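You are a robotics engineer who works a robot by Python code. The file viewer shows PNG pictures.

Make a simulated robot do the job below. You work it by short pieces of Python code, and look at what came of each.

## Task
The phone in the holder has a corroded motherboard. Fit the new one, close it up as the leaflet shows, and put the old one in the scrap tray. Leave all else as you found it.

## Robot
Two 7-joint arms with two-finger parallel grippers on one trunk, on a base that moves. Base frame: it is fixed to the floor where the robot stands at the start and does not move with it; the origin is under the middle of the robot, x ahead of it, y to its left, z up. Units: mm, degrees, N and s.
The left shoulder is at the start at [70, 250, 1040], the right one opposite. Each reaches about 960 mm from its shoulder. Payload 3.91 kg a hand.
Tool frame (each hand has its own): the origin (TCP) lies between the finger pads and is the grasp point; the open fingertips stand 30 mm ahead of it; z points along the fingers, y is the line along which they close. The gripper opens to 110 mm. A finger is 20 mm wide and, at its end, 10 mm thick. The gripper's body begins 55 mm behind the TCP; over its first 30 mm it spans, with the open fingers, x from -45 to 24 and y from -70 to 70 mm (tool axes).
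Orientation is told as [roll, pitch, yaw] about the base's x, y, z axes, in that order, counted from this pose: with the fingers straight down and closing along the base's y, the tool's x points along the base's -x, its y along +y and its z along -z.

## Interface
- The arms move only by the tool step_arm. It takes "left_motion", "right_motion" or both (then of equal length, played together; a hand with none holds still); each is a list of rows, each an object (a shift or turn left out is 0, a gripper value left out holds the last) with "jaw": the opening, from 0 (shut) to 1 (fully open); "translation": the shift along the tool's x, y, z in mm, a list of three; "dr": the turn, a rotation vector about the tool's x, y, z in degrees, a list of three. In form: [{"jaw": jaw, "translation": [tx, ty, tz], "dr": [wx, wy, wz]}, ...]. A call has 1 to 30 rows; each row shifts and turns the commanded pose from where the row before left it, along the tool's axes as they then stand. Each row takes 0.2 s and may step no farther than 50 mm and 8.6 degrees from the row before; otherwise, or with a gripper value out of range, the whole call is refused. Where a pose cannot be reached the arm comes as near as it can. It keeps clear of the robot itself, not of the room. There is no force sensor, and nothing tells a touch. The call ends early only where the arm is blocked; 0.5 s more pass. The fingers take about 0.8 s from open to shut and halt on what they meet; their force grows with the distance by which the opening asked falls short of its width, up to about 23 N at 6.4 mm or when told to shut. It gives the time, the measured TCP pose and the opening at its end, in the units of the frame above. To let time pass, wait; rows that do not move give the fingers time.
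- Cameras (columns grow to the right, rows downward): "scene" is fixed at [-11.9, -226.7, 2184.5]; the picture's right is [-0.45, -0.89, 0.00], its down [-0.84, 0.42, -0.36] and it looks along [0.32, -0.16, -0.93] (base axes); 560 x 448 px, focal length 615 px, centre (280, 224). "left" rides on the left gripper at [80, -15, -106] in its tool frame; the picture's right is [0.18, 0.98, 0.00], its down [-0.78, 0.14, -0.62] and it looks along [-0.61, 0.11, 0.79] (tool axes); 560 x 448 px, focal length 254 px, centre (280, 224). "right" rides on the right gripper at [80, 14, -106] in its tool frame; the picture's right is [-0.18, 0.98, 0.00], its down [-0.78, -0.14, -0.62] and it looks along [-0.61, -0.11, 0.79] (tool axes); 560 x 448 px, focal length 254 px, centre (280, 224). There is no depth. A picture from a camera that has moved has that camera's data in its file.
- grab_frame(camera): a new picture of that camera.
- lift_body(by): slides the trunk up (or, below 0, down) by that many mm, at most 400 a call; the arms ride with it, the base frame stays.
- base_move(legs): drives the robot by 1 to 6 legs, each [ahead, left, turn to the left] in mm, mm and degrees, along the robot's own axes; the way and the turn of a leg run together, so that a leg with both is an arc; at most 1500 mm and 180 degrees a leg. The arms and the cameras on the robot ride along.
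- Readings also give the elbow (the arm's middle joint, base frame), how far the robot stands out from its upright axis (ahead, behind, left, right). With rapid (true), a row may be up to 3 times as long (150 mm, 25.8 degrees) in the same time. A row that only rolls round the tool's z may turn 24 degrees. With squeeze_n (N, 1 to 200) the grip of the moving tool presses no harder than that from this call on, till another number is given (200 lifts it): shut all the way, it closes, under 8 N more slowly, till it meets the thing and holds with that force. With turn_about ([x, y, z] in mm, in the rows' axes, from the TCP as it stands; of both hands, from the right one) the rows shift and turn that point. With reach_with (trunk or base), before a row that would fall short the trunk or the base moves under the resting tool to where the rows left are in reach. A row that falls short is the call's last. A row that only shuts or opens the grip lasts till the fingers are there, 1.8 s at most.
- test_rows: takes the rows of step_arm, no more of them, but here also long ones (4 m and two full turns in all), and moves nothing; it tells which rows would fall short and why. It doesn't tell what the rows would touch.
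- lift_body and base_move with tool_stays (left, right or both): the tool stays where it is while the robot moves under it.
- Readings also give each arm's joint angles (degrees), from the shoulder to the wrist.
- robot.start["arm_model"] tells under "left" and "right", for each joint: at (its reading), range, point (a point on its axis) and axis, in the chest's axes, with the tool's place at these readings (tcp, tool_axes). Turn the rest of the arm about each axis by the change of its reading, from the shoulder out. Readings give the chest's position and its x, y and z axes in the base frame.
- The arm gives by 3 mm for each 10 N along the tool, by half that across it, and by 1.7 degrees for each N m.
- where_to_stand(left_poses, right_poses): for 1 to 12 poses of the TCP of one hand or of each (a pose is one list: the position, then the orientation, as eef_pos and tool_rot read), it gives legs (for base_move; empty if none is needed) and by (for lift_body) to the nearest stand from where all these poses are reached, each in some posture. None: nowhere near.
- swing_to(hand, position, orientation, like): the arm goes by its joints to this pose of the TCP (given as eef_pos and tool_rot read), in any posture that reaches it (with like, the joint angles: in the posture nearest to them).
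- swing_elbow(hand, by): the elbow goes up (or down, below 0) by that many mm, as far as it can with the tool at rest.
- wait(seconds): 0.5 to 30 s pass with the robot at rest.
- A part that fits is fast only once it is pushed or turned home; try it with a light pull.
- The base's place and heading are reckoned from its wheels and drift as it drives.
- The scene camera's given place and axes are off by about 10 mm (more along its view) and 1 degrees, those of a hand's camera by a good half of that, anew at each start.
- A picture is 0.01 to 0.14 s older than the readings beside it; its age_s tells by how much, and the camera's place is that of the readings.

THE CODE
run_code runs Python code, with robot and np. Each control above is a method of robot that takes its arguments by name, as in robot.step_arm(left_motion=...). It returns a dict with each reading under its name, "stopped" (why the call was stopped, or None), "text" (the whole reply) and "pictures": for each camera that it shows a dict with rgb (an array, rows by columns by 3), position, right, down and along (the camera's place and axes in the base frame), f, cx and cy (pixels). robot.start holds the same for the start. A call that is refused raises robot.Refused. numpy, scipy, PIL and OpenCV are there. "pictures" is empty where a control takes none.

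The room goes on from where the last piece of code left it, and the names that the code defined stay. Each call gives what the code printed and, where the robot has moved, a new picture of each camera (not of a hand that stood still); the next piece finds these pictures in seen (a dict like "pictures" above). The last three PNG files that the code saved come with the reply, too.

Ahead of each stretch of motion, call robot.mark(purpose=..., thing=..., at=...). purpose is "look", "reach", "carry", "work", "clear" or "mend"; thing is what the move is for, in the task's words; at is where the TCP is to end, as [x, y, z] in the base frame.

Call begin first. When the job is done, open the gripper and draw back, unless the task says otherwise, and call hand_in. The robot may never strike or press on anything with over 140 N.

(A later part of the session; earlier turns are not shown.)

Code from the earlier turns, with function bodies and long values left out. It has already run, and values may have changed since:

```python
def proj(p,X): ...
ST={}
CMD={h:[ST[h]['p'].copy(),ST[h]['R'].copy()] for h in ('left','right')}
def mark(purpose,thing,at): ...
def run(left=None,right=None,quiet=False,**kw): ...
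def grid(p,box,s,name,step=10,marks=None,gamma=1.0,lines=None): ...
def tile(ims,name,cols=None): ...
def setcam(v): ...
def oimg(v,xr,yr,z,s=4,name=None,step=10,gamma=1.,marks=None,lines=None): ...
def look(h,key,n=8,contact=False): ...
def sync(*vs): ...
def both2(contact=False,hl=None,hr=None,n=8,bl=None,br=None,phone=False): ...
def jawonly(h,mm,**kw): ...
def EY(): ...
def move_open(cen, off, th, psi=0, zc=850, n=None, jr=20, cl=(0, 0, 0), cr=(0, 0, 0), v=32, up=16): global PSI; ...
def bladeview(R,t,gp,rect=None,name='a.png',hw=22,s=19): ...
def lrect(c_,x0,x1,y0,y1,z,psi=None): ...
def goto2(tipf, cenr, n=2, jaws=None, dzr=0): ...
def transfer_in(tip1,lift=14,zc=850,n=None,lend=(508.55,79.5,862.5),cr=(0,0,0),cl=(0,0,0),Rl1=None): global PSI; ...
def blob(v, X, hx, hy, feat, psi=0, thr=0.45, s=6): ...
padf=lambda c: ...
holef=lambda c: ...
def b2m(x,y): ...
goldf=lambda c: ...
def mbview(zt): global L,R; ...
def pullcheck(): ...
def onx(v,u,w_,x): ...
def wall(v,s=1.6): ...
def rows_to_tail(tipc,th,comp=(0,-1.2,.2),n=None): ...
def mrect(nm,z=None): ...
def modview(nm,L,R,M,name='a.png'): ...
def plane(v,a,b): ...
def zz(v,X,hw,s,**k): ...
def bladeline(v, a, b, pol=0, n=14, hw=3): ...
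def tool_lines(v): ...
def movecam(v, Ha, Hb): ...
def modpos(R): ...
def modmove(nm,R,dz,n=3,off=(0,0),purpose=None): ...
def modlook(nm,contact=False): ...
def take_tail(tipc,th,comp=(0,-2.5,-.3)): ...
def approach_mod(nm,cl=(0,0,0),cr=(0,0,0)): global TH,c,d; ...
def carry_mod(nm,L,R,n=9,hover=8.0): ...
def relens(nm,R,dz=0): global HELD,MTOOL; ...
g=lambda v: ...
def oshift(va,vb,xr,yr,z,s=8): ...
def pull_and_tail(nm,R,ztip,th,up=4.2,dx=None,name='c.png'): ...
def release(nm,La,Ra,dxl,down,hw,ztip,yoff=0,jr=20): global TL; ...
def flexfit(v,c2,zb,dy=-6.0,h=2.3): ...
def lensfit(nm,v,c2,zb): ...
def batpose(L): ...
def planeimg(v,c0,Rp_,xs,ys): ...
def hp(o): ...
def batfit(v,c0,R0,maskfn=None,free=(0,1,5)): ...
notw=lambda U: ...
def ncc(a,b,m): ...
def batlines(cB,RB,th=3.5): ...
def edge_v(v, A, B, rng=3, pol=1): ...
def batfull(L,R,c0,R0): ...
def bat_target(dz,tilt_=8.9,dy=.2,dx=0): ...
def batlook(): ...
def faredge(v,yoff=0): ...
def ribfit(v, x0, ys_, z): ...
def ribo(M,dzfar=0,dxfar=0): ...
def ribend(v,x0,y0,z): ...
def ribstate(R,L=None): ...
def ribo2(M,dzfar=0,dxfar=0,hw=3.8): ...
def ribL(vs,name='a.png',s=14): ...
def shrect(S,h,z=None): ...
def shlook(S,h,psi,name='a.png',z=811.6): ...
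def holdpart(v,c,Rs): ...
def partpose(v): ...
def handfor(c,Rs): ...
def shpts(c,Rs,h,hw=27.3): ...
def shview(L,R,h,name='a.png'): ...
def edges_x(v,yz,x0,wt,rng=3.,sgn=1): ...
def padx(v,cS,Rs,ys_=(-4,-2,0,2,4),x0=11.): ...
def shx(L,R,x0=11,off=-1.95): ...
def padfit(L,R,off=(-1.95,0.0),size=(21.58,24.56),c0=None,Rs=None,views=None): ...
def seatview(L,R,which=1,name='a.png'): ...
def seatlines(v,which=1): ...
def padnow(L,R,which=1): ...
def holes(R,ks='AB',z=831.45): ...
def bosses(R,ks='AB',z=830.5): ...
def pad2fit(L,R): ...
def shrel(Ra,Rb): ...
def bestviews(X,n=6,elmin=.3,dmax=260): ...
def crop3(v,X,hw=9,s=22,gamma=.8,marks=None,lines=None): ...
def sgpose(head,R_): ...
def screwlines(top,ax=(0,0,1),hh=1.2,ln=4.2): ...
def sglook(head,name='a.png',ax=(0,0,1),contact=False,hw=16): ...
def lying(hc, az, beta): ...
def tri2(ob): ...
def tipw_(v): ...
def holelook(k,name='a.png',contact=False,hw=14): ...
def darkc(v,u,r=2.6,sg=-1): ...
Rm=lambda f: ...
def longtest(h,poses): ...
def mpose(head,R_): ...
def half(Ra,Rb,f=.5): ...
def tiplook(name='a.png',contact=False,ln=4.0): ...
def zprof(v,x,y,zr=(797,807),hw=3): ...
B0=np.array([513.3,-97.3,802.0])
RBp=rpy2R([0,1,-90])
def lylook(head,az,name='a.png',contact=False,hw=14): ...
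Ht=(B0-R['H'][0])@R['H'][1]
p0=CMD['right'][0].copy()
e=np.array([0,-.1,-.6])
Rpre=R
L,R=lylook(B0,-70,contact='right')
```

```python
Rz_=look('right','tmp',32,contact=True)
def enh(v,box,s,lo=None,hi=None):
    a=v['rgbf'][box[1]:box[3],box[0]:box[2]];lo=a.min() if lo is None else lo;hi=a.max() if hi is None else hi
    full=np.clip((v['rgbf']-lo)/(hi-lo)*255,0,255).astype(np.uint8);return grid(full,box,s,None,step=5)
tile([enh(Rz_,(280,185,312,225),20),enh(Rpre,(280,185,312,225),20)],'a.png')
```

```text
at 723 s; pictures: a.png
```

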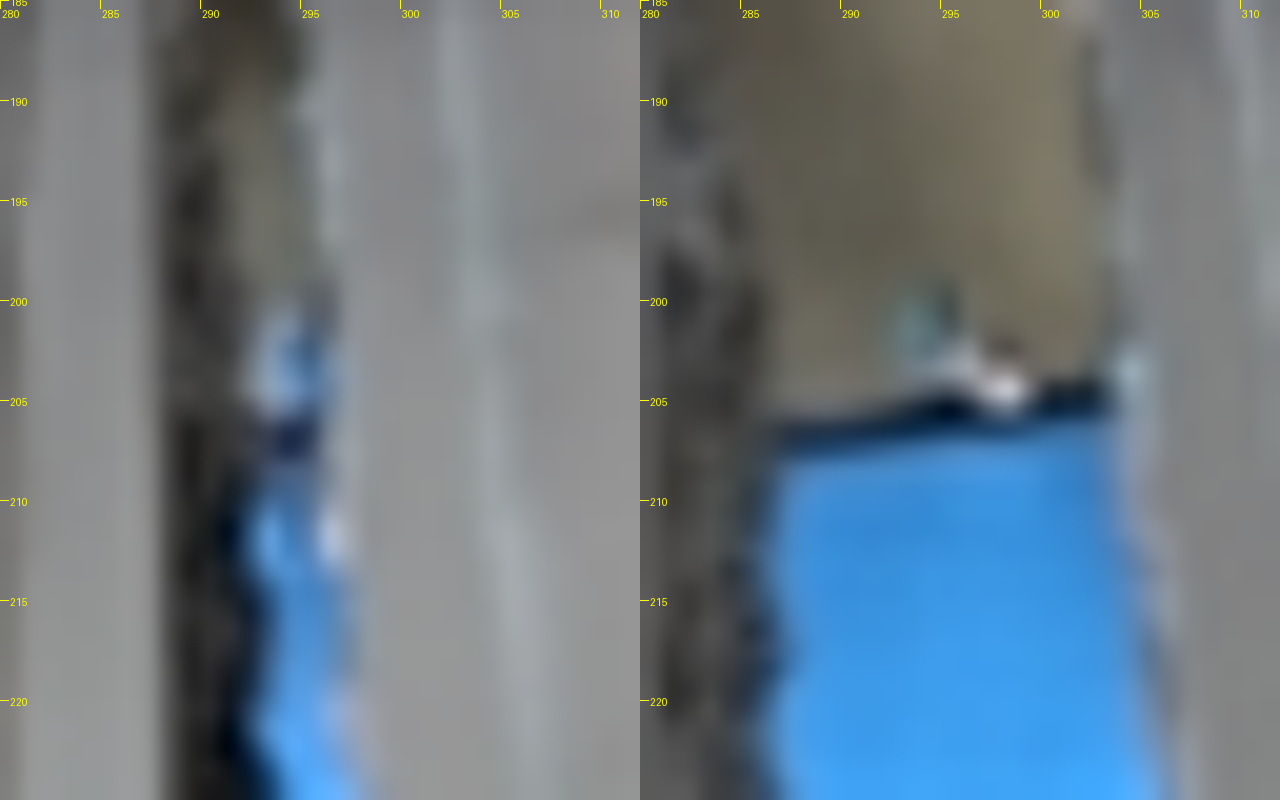

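```python
mark('mend','screw B, the grip did not take',CMD['right'][0])
jawonly('right',9)
L,R=lylook(B0,-70,contact='right')
tile([enh(R,(280,185,312,225),20)],'b.png')
```

```text
right jaw 9 w 9.5 dt 0.6
L [580.26  62.42 865.41] [  0.62 -53.9  -90.42] 7 R [513.62 -88.35 830.55] [  0.09   0.83 -90.09] 7 PD [0.34 0.23 0.05] ['roxN', 'rixF', 'roxN', 'roxF', 'royR']
lag [0.06 1.17 0.28] w 9.5 head in tool [-9.36 -0.35 28.41] corners [513.65 -97.92 800.41] 800.69
at 724 s; pictures: scene, right, a.png, b.png
```

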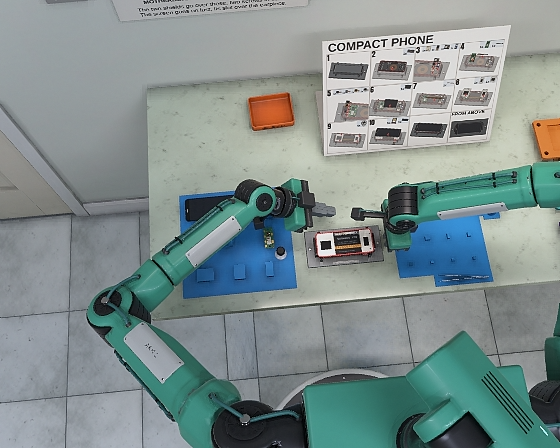

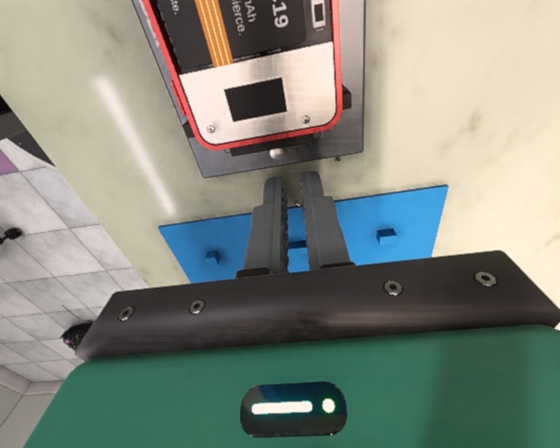

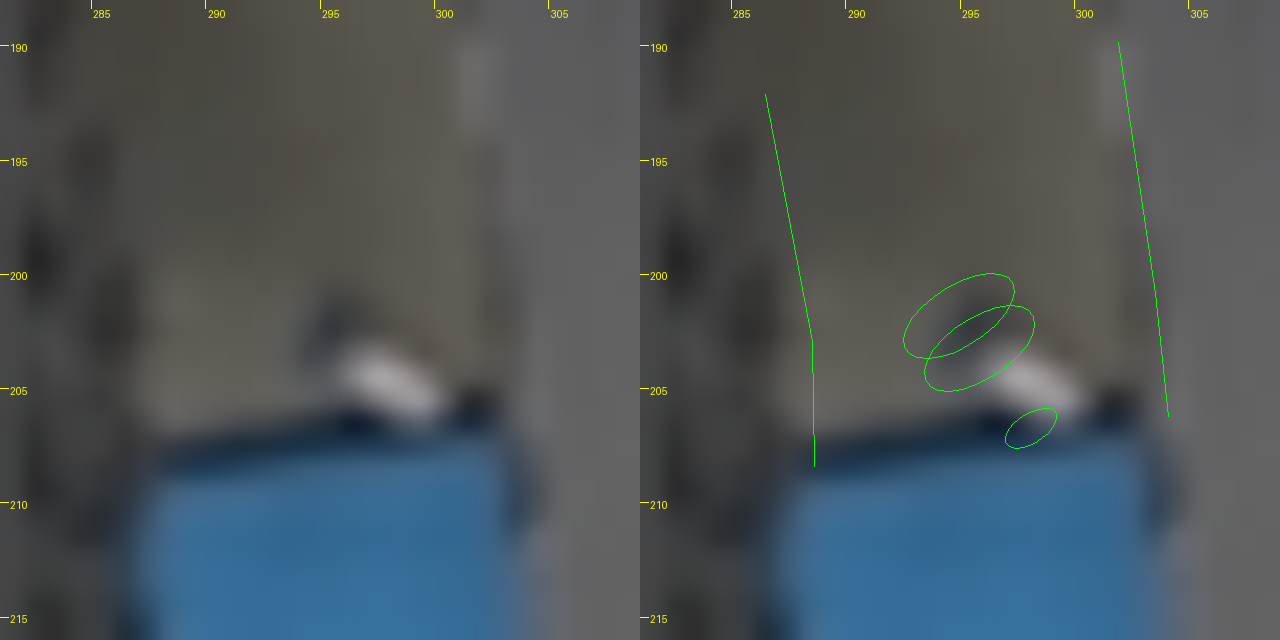

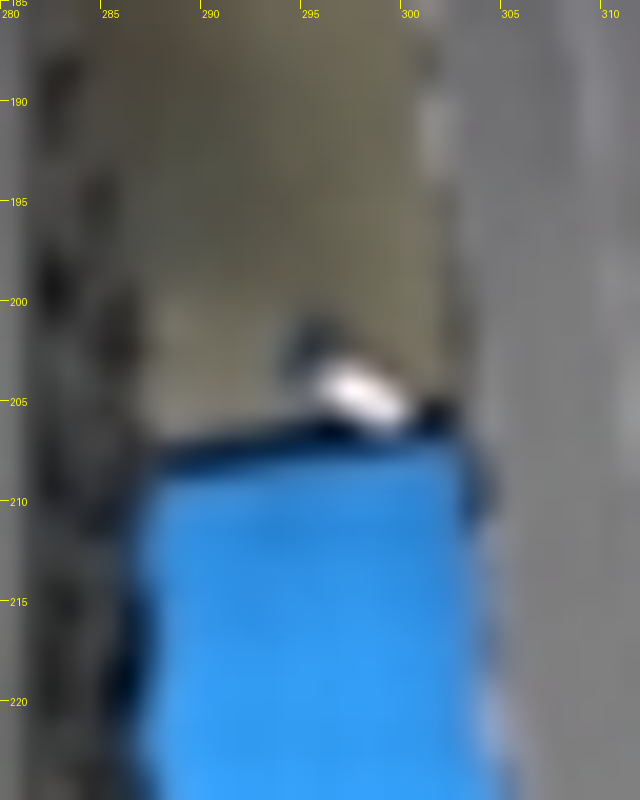

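```python
B0=np.array([513.75,-97.35,802.0])
p0=CMD['right'][0].copy();e=np.array([.3,-1.6,.1])
run(right=[(p0+e*.5,RBp,None),(p0+e,RBp,None)],quiet=True)
L,R=lylook(B0,-55,contact='right')
```

```text
L [580.15  62.46 865.38] [  0.66 -53.91 -90.44] 7 R [513.28 -89.78 830.69] [  0.12   0.8  -90.12] 7 PD [0.38 0.25 0.04] ['roxN', 'rixF', 'roxN', 'roxF', 'royR']
lag [-0.58  1.34  0.33] w 9.5 head in tool [-7.97  0.42 28.58] corners [513.32 -99.36 800.55] 800.83
at 724 s; pictures: scene, a.png
```

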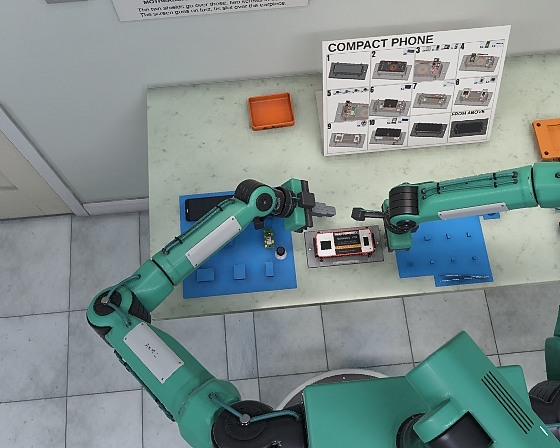

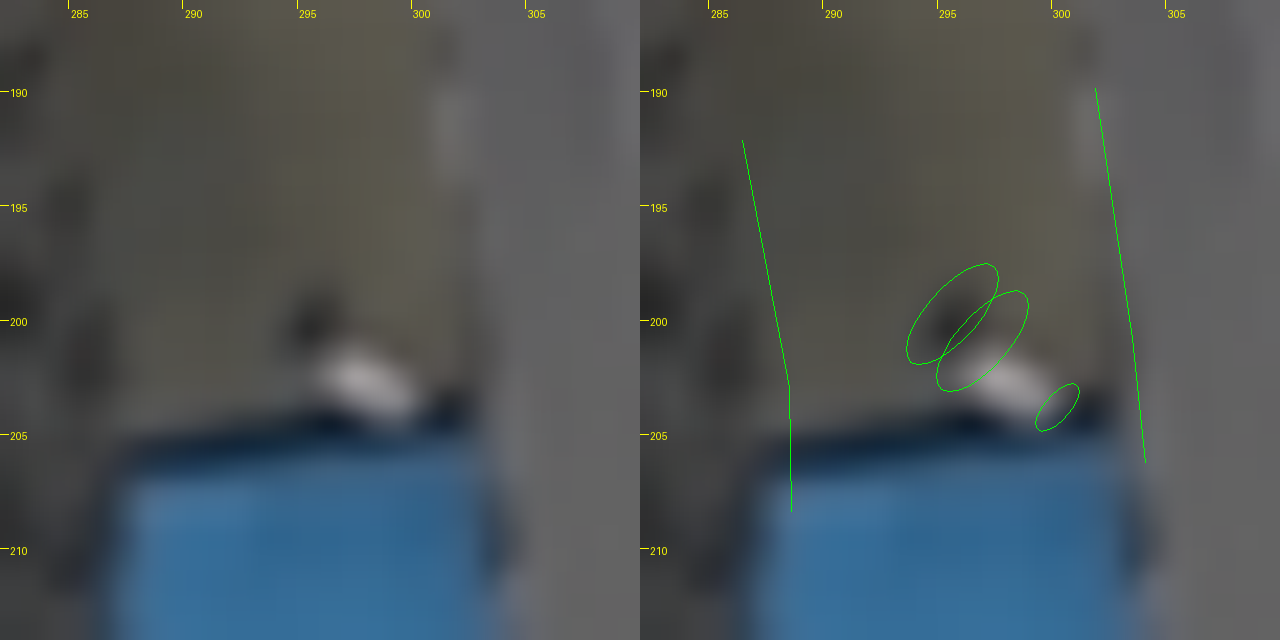

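```python
p0=CMD['right'][0].copy();e=np.array([0,-.6,0])
run(right=[(p0+e,RBp,None)],quiet=True)
jawonly('right',2.2)
L,R=lylook(B0,-75,contact='right');RBheld=R
tile([enh(R,(280,185,312,225),20)],'b.png')
```

```text
right jaw 2.2 w 2.0 dt 1.0
L [580.27  62.53 865.16] [  0.66 -53.9  -90.42] 7 R [513.76 -90.94 830.99] [  0.07   0.66 -90.13] 8 PD [ 0.24  0.3  -0.01] ['roxN', 'rixF', 'roxF', 'royR']
lag [-0.1   0.78  0.62] w 2.0 head in tool [-6.74 -0.03 28.91] corners [ 513.78 -100.6   800.88] 801.1
at 726 s; pictures: scene, right, a.png, b.png
```

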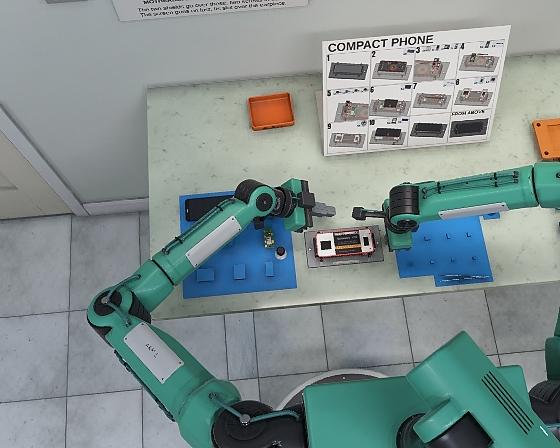

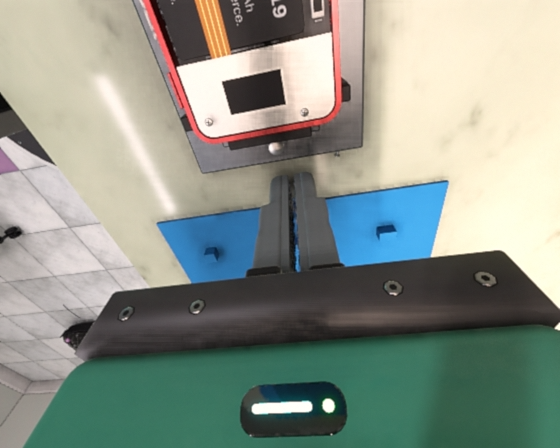

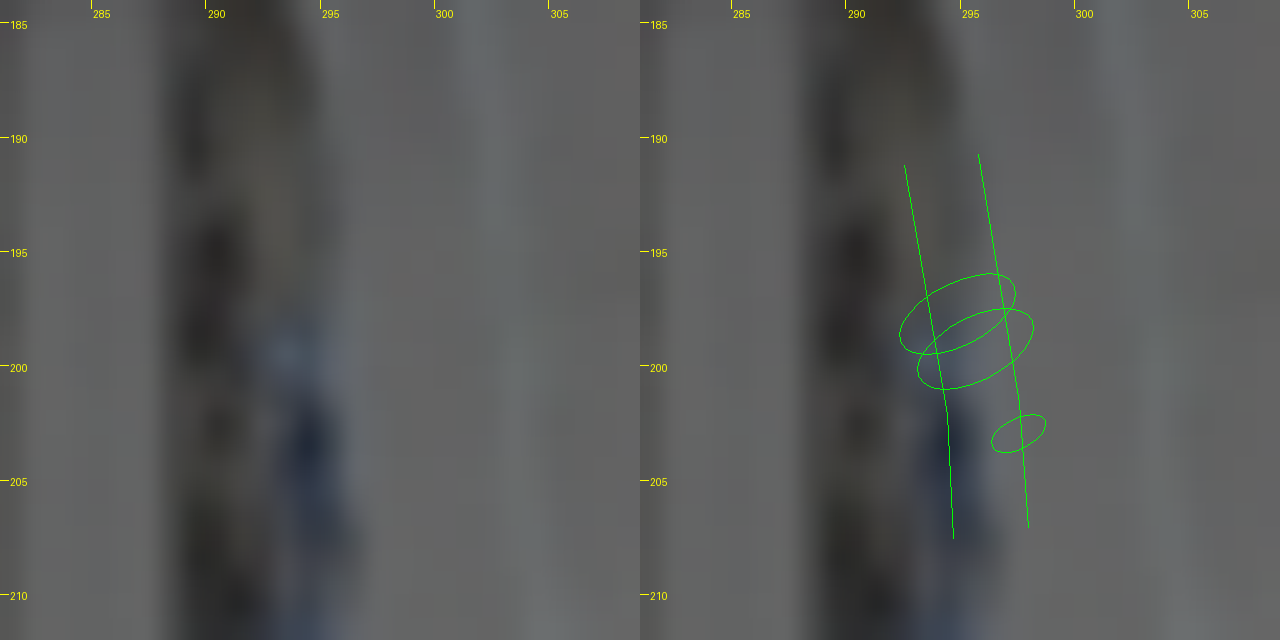

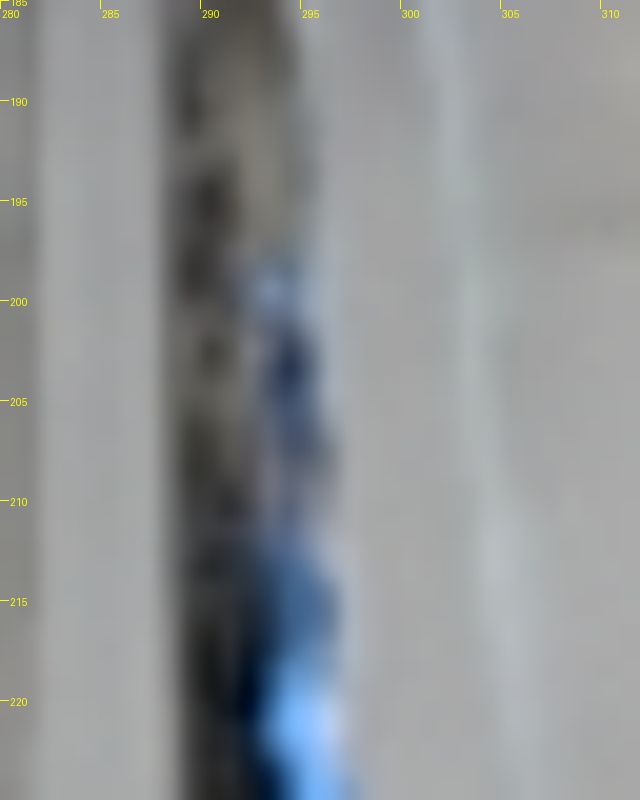

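```python
p0=CMD['right'][0].copy()
run(right=[(p0+[0,.8,1.2],RBp,None),(p0+[0,3,2.2],RBp,None),(p0+[0,6,2.4],RBp,None)],quiet=True)
L,R=lylook(B0,-75)
tile([enh(R,(278,185,314,230),20),enh(RBheld,(278,185,314,230),20)],'b.png')
```

```text
L [580.09  62.44 865.5 ] [  0.67 -53.91 -90.45] 7 R [514.06 -85.47 833.06] [ -0.04   0.84 -90.09] 7 PD [0.32 0.21 0.02] ['roxN', 'rixF', 'roxN', 'roxF', 'royR']
lag [0.2  0.24 0.29] w 2.0 head in tool [-12.33  -0.27  30.88] corners [514.02 -95.04 802.91] 803.2
at 727 s; pictures: scene, right, a.png, b.png
```

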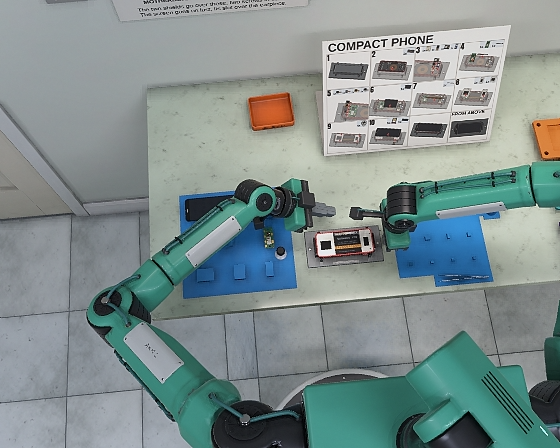

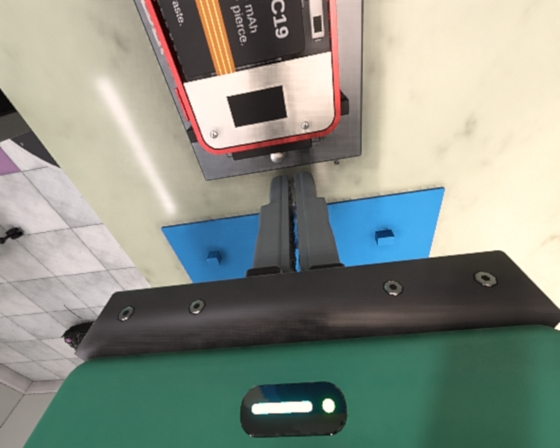

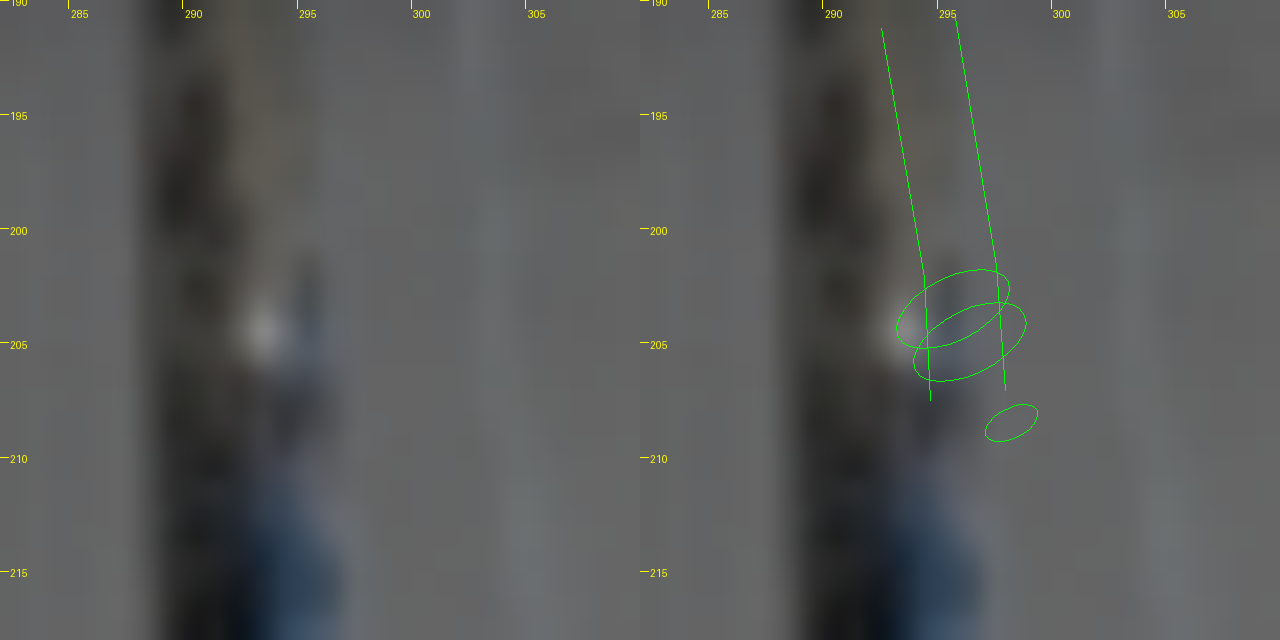

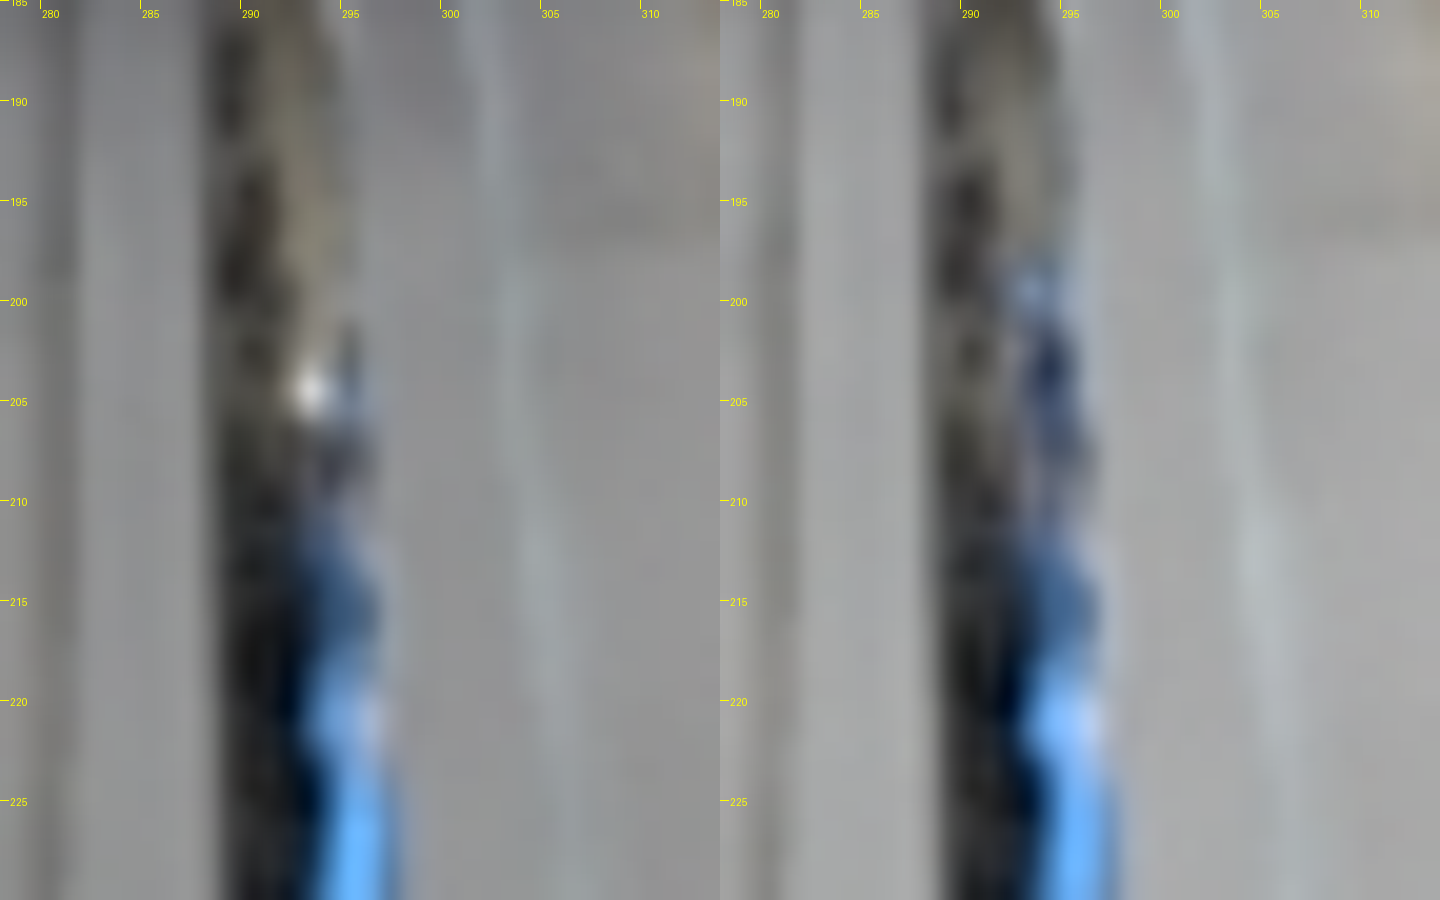

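```python
sync(R);p0=CMD['right'][0].copy()
mark('mend','screw B, go down to the bench',p0+[0,-4.4,-4])
run(right=[(p0,RBp,9),(p0,RBp,9),(p0+[0,-2.5,-.5],RBp,9),(p0+[0,-4.0,-2],RBp,9),(p0+[0,-4.2,-3.2],RBp,9),(p0+[0,-4.2,-4.2],RBp,9)],quiet=True)
L,R=lylook(B0,-55,contact='right');print('reading',ST['right']['p'],'cmd',CMD['right'][0])
fc=[R['H'][0]+R['H'][1]@[10,s_*ST['right']['w']/2,30] for s_ in (1,-1)]
grid(R,(262,160,326,216),14,'b.png',marks=[proj(R,q) for q in fc])
```

```text
L [580.06  62.45 865.46] [  0.67 -53.91 -90.45] 7 R [514.2  -89.8  829.68] [ -0.06   1.08 -90.15] 6 PD [0.34 0.29 0.03] ['roxN', 'rixF', 'roxF', 'royR']
lag [ 0.14 -0.12  0.83] w 8.6 head in tool [-8.07 -0.41 27.54] corners [514.15 -99.23 799.5 ] 799.88
reading [514.36 -89.1  829.6 ] cmd [514.06 -89.67 828.86]
at 728 s; pictures: scene, right, a.png, b.png
```

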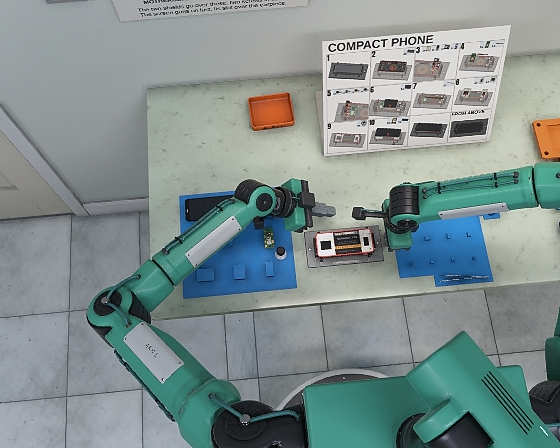

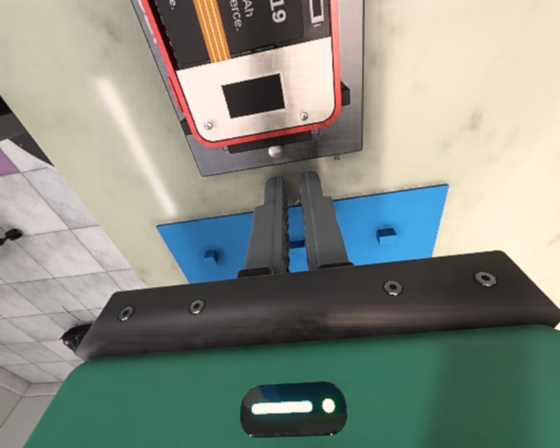

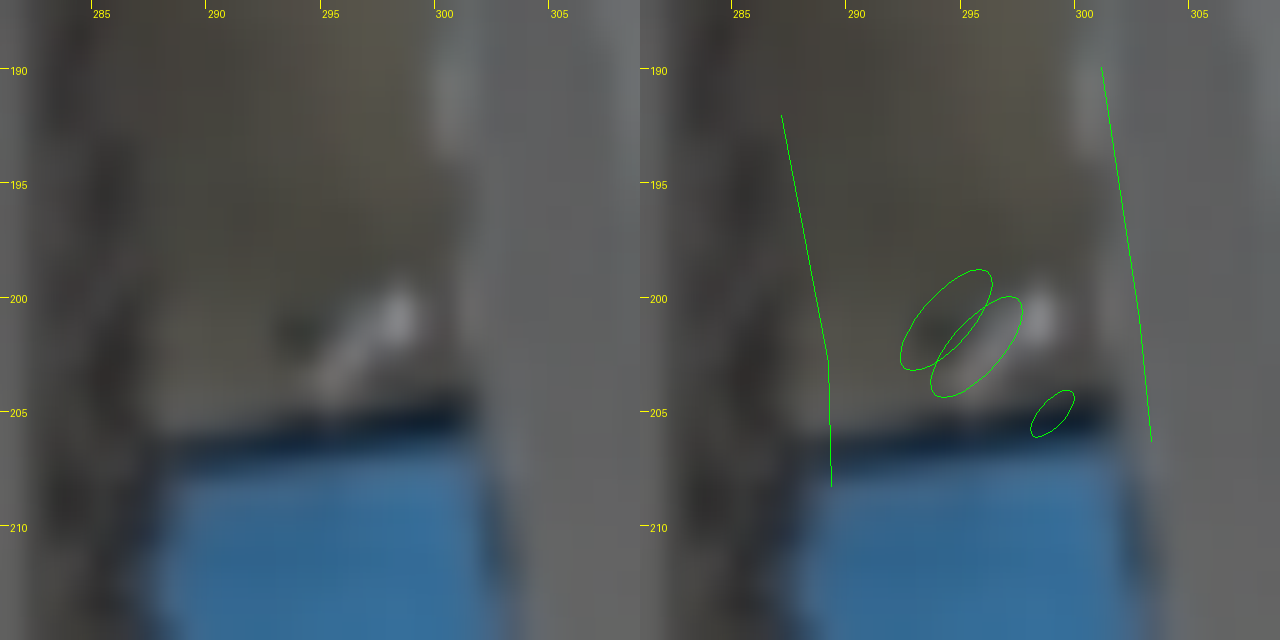

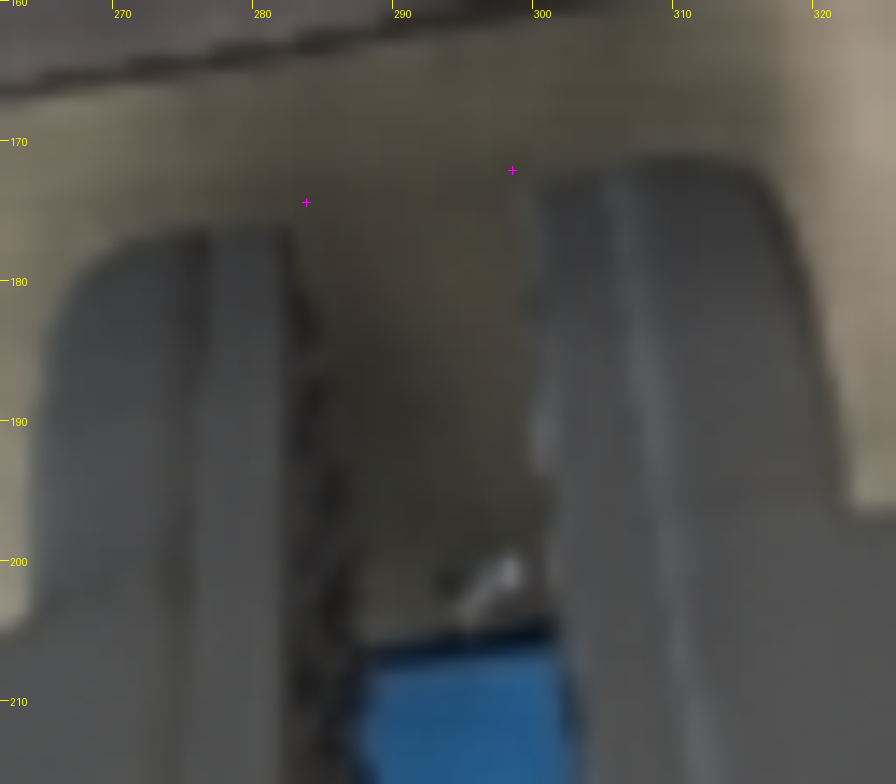

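```python
Rz_=look('right','tmp',32,contact=True);Rz_['H']=R['H'];setcam(Rz_)
ims=[enh(Rz_,(287,194,303,210),36,40,130)]
for az in (0,20):
    im=grid(Rz_,(287,194,303,210),36,None,step=5,lines=[proj(R,l) for l in screwlines(np.array([513.75,-97.0,801.5])-.6*np.array([np.cos(np.radians(az)),np.sin(np.radians(az)),0]),-np.array([np.cos(np.radians(az)),np.sin(np.radians(az)),0]),ln=3.9)],gamma=.7);ims.append(im)
tile(ims,'a.png')
```

```text
at 728 s; pictures: a.png
```

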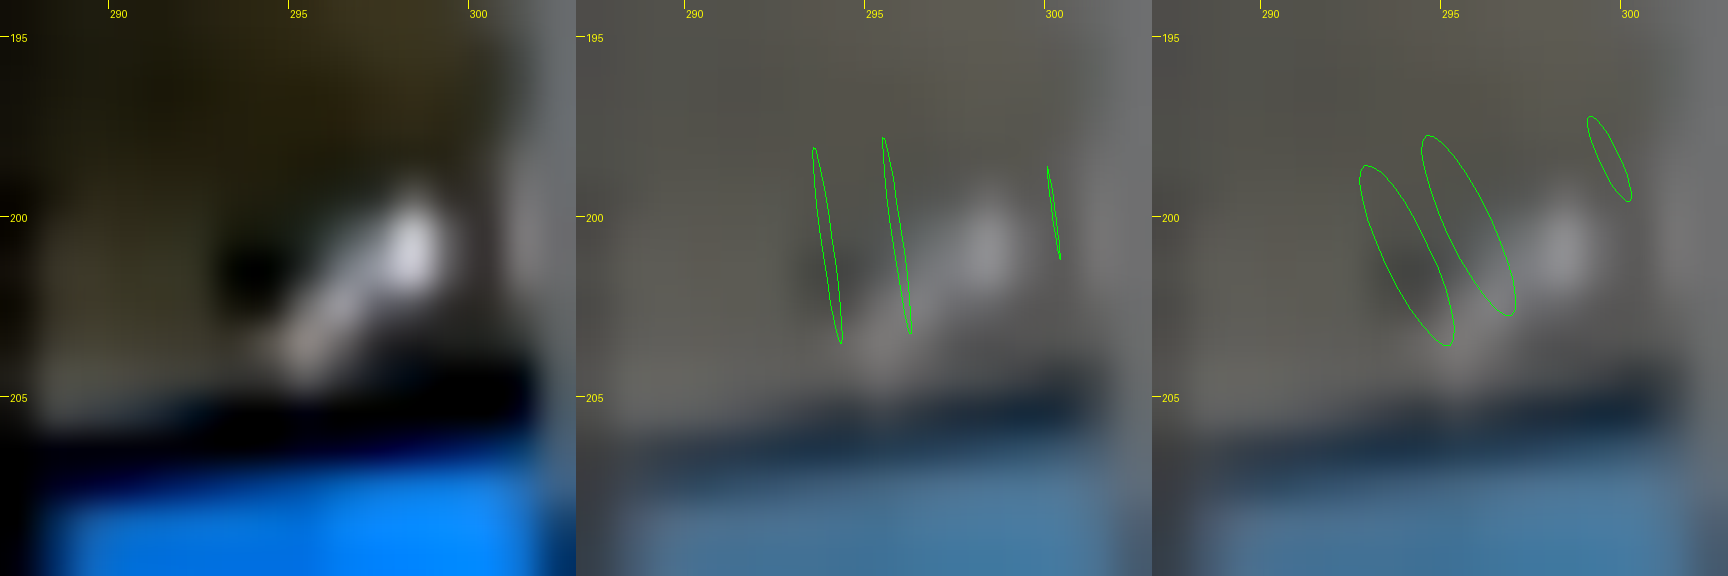

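```python
p0=CMD['right'][0].copy()
mark('mend','screw B, see how it lies',p0+[0,0,7])
run(right=[(p0+[0,0,2],RBp,26),(p0+[0,0,5],RBp,26),(p0+[0,0,7],RBp,26)],quiet=True)
L,R=both2(n=24);u=proj(R,np.array([514.5,-97.5,801.5]));b=(int(u[0])-9,int(u[1])-9,int(u[0])+9,int(u[1])+9)
tile([enh(R,b,36),oimg(R,(509,521),(-103,-91),801.5,54,step=1)],'a.png')
```

```text
L [580.8   62.37 865.5 ] [  0.45 -53.86 -90.33] 6 R [513.71 -89.17 835.99] [ -0.06   1.23 -90.1 ] 9 PD [0.3  0.27 0.14] ['roxN', 'rixF', 'roxN', 'roxF', 'royR']
at 729 s; pictures: scene, right, a.png
```

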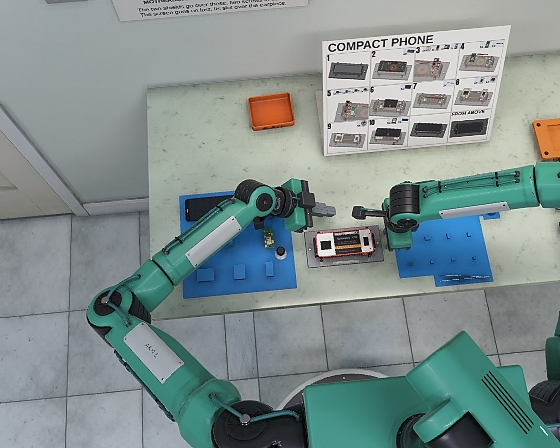

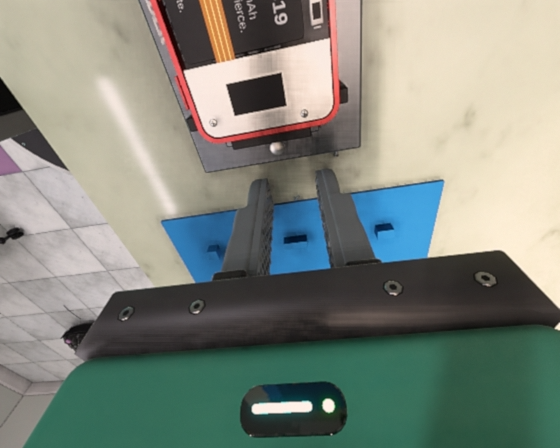

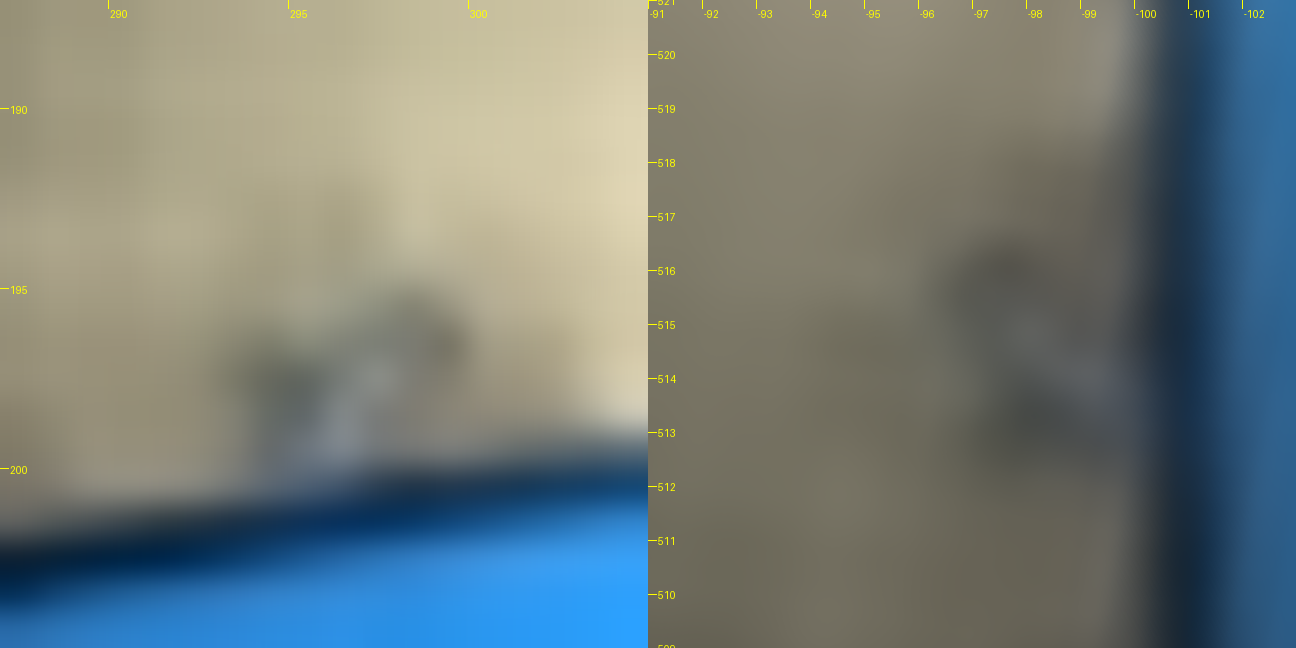

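```python
B0=np.array([513.4,-98.5,801.5]);sync(R);p0=CMD['right'][0].copy()
cq=np.array([514.45,-99.8,799.0]);pg=cq-RBp@[-10,0,30];e=pg-p0;print(e)
mark('mend','screw B, take it clear of the mat',pg)
run(right=[(p0+e*[.5,.5,0],RBp,10),(p0+e*[1,1,.3],RBp,10),(p0+e*[1,1,.7],RBp,10),(p0+e,RBp,10)],quiet=True)
L,R=lylook(B0,25,contact='right')
```

```text
[ 0.74 -1.15 -6.82]
L [580.05  62.45 865.45] [  0.67 -53.9  -90.45] 7 R [514.49 -90.92 829.71] [ -0.07   0.96 -90.15] 6 PD [ 0.24  0.29 -0.01] ['roxN', 'rixF', 'roxF', 'royR']
lag [ 0.04 -0.59  0.54] w 10.3 head in tool [-8.06 -1.03 28.08] corners [ 514.43 -100.41  799.55] 799.88
at 731 s; pictures: scene, right, a.png
```

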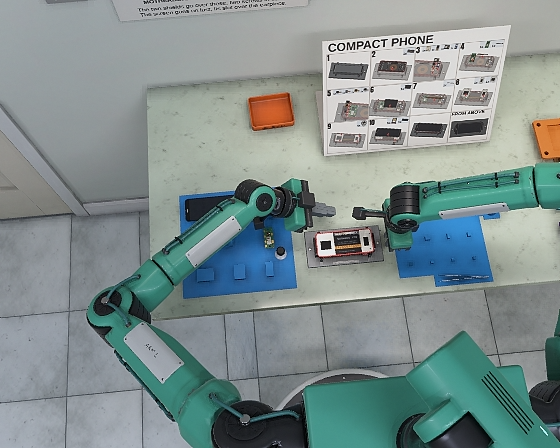

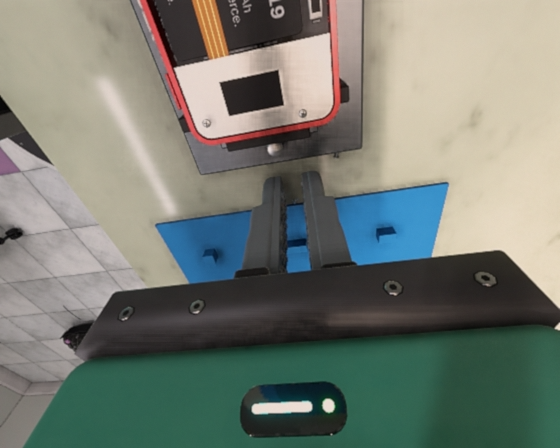

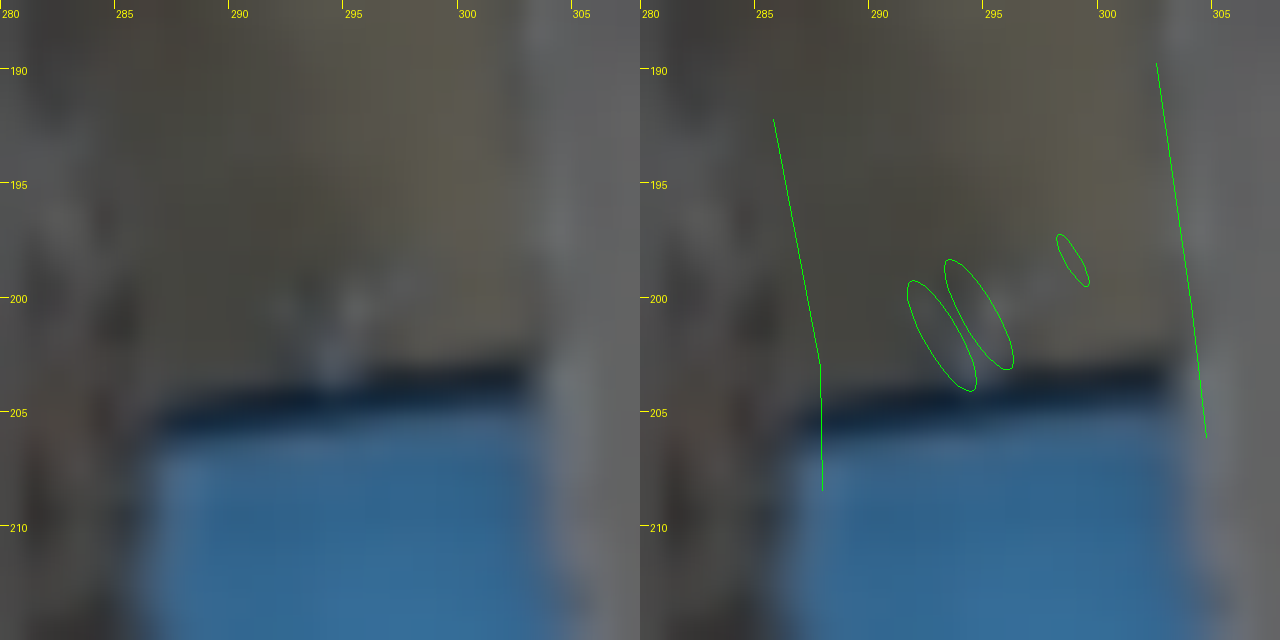

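```python
jawonly('right',3.0)
L,R=lylook(B0,25,contact='right');RBheld=R
tile([enh(R,(280,188,312,216),24)],'b.png')
```

```text
right jaw 3.0 w 3.7 dt 0.6
L [579.94  62.47 865.49] [  0.65 -53.91 -90.43] 7 R [514.38 -90.88 829.79] [  0.09   1.04 -90.16] 8 PD [0.41 0.25 0.04] ['roxN', 'rixF', 'roxN', 'roxF', 'royR']
lag [-0.07 -0.56  0.62] w 3.7 head in tool [-8.13 -1.01 28.15] corners [ 514.4  -100.33  799.61] 799.98
at 731 s; pictures: scene, right, a.png, b.png
```

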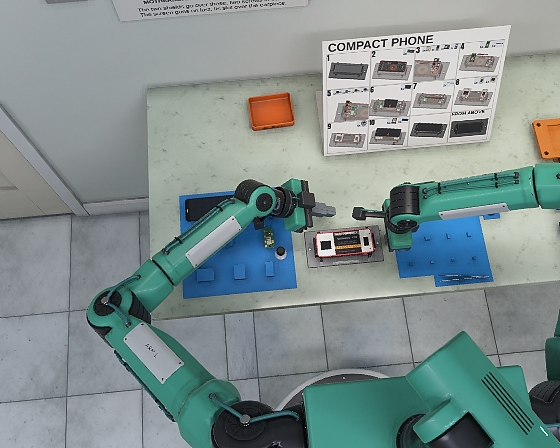

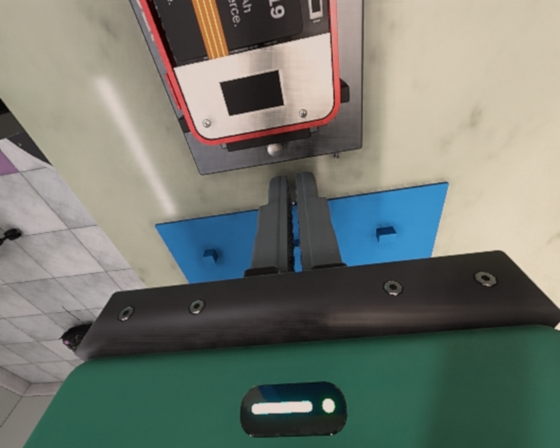

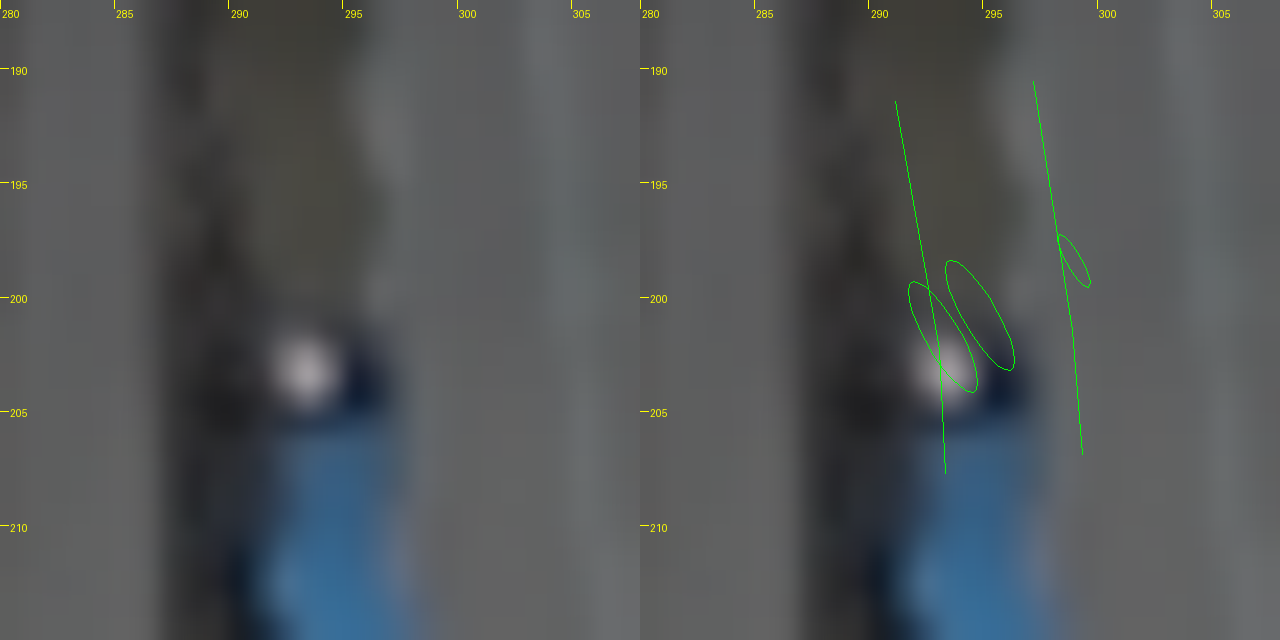

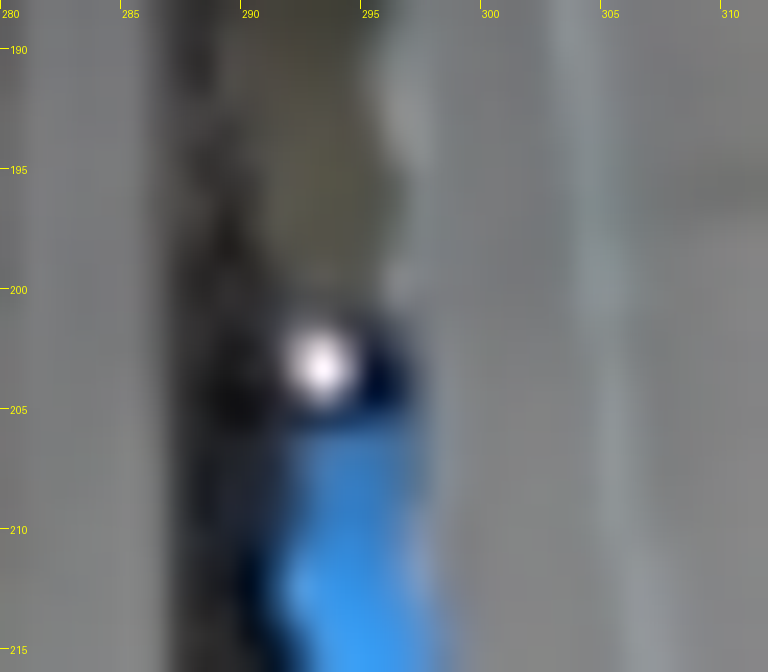

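```python
p0=CMD['right'][0].copy()
run(right=[(p0+[0,.2,1.2],RBp,None),(p0+[0,2,2.4],RBp,None),(p0+[0,6,2.6],RBp,None)],quiet=True)
L,R=lylook(B0,25)
tile([enh(R,(280,188,312,220),20),enh(RBheld,(280,188,312,220),20)],'b.png')
```

```text
L [580.28  62.47 865.47] [  0.62 -53.9  -90.42] 7 R [515.29 -85.54 832.02] [ -0.01   1.1  -90.14] 7 PD [0.32 0.22 0.06] ['roxN', 'rixF', 'roxN', 'roxF', 'royR']
lag [ 0.84 -1.22  0.25] w 3.7 head in tool [-13.55  -1.85  30.27] corners [515.26 -94.97 801.84] 802.22
at 732 s; pictures: scene, right, a.png, b.png
```

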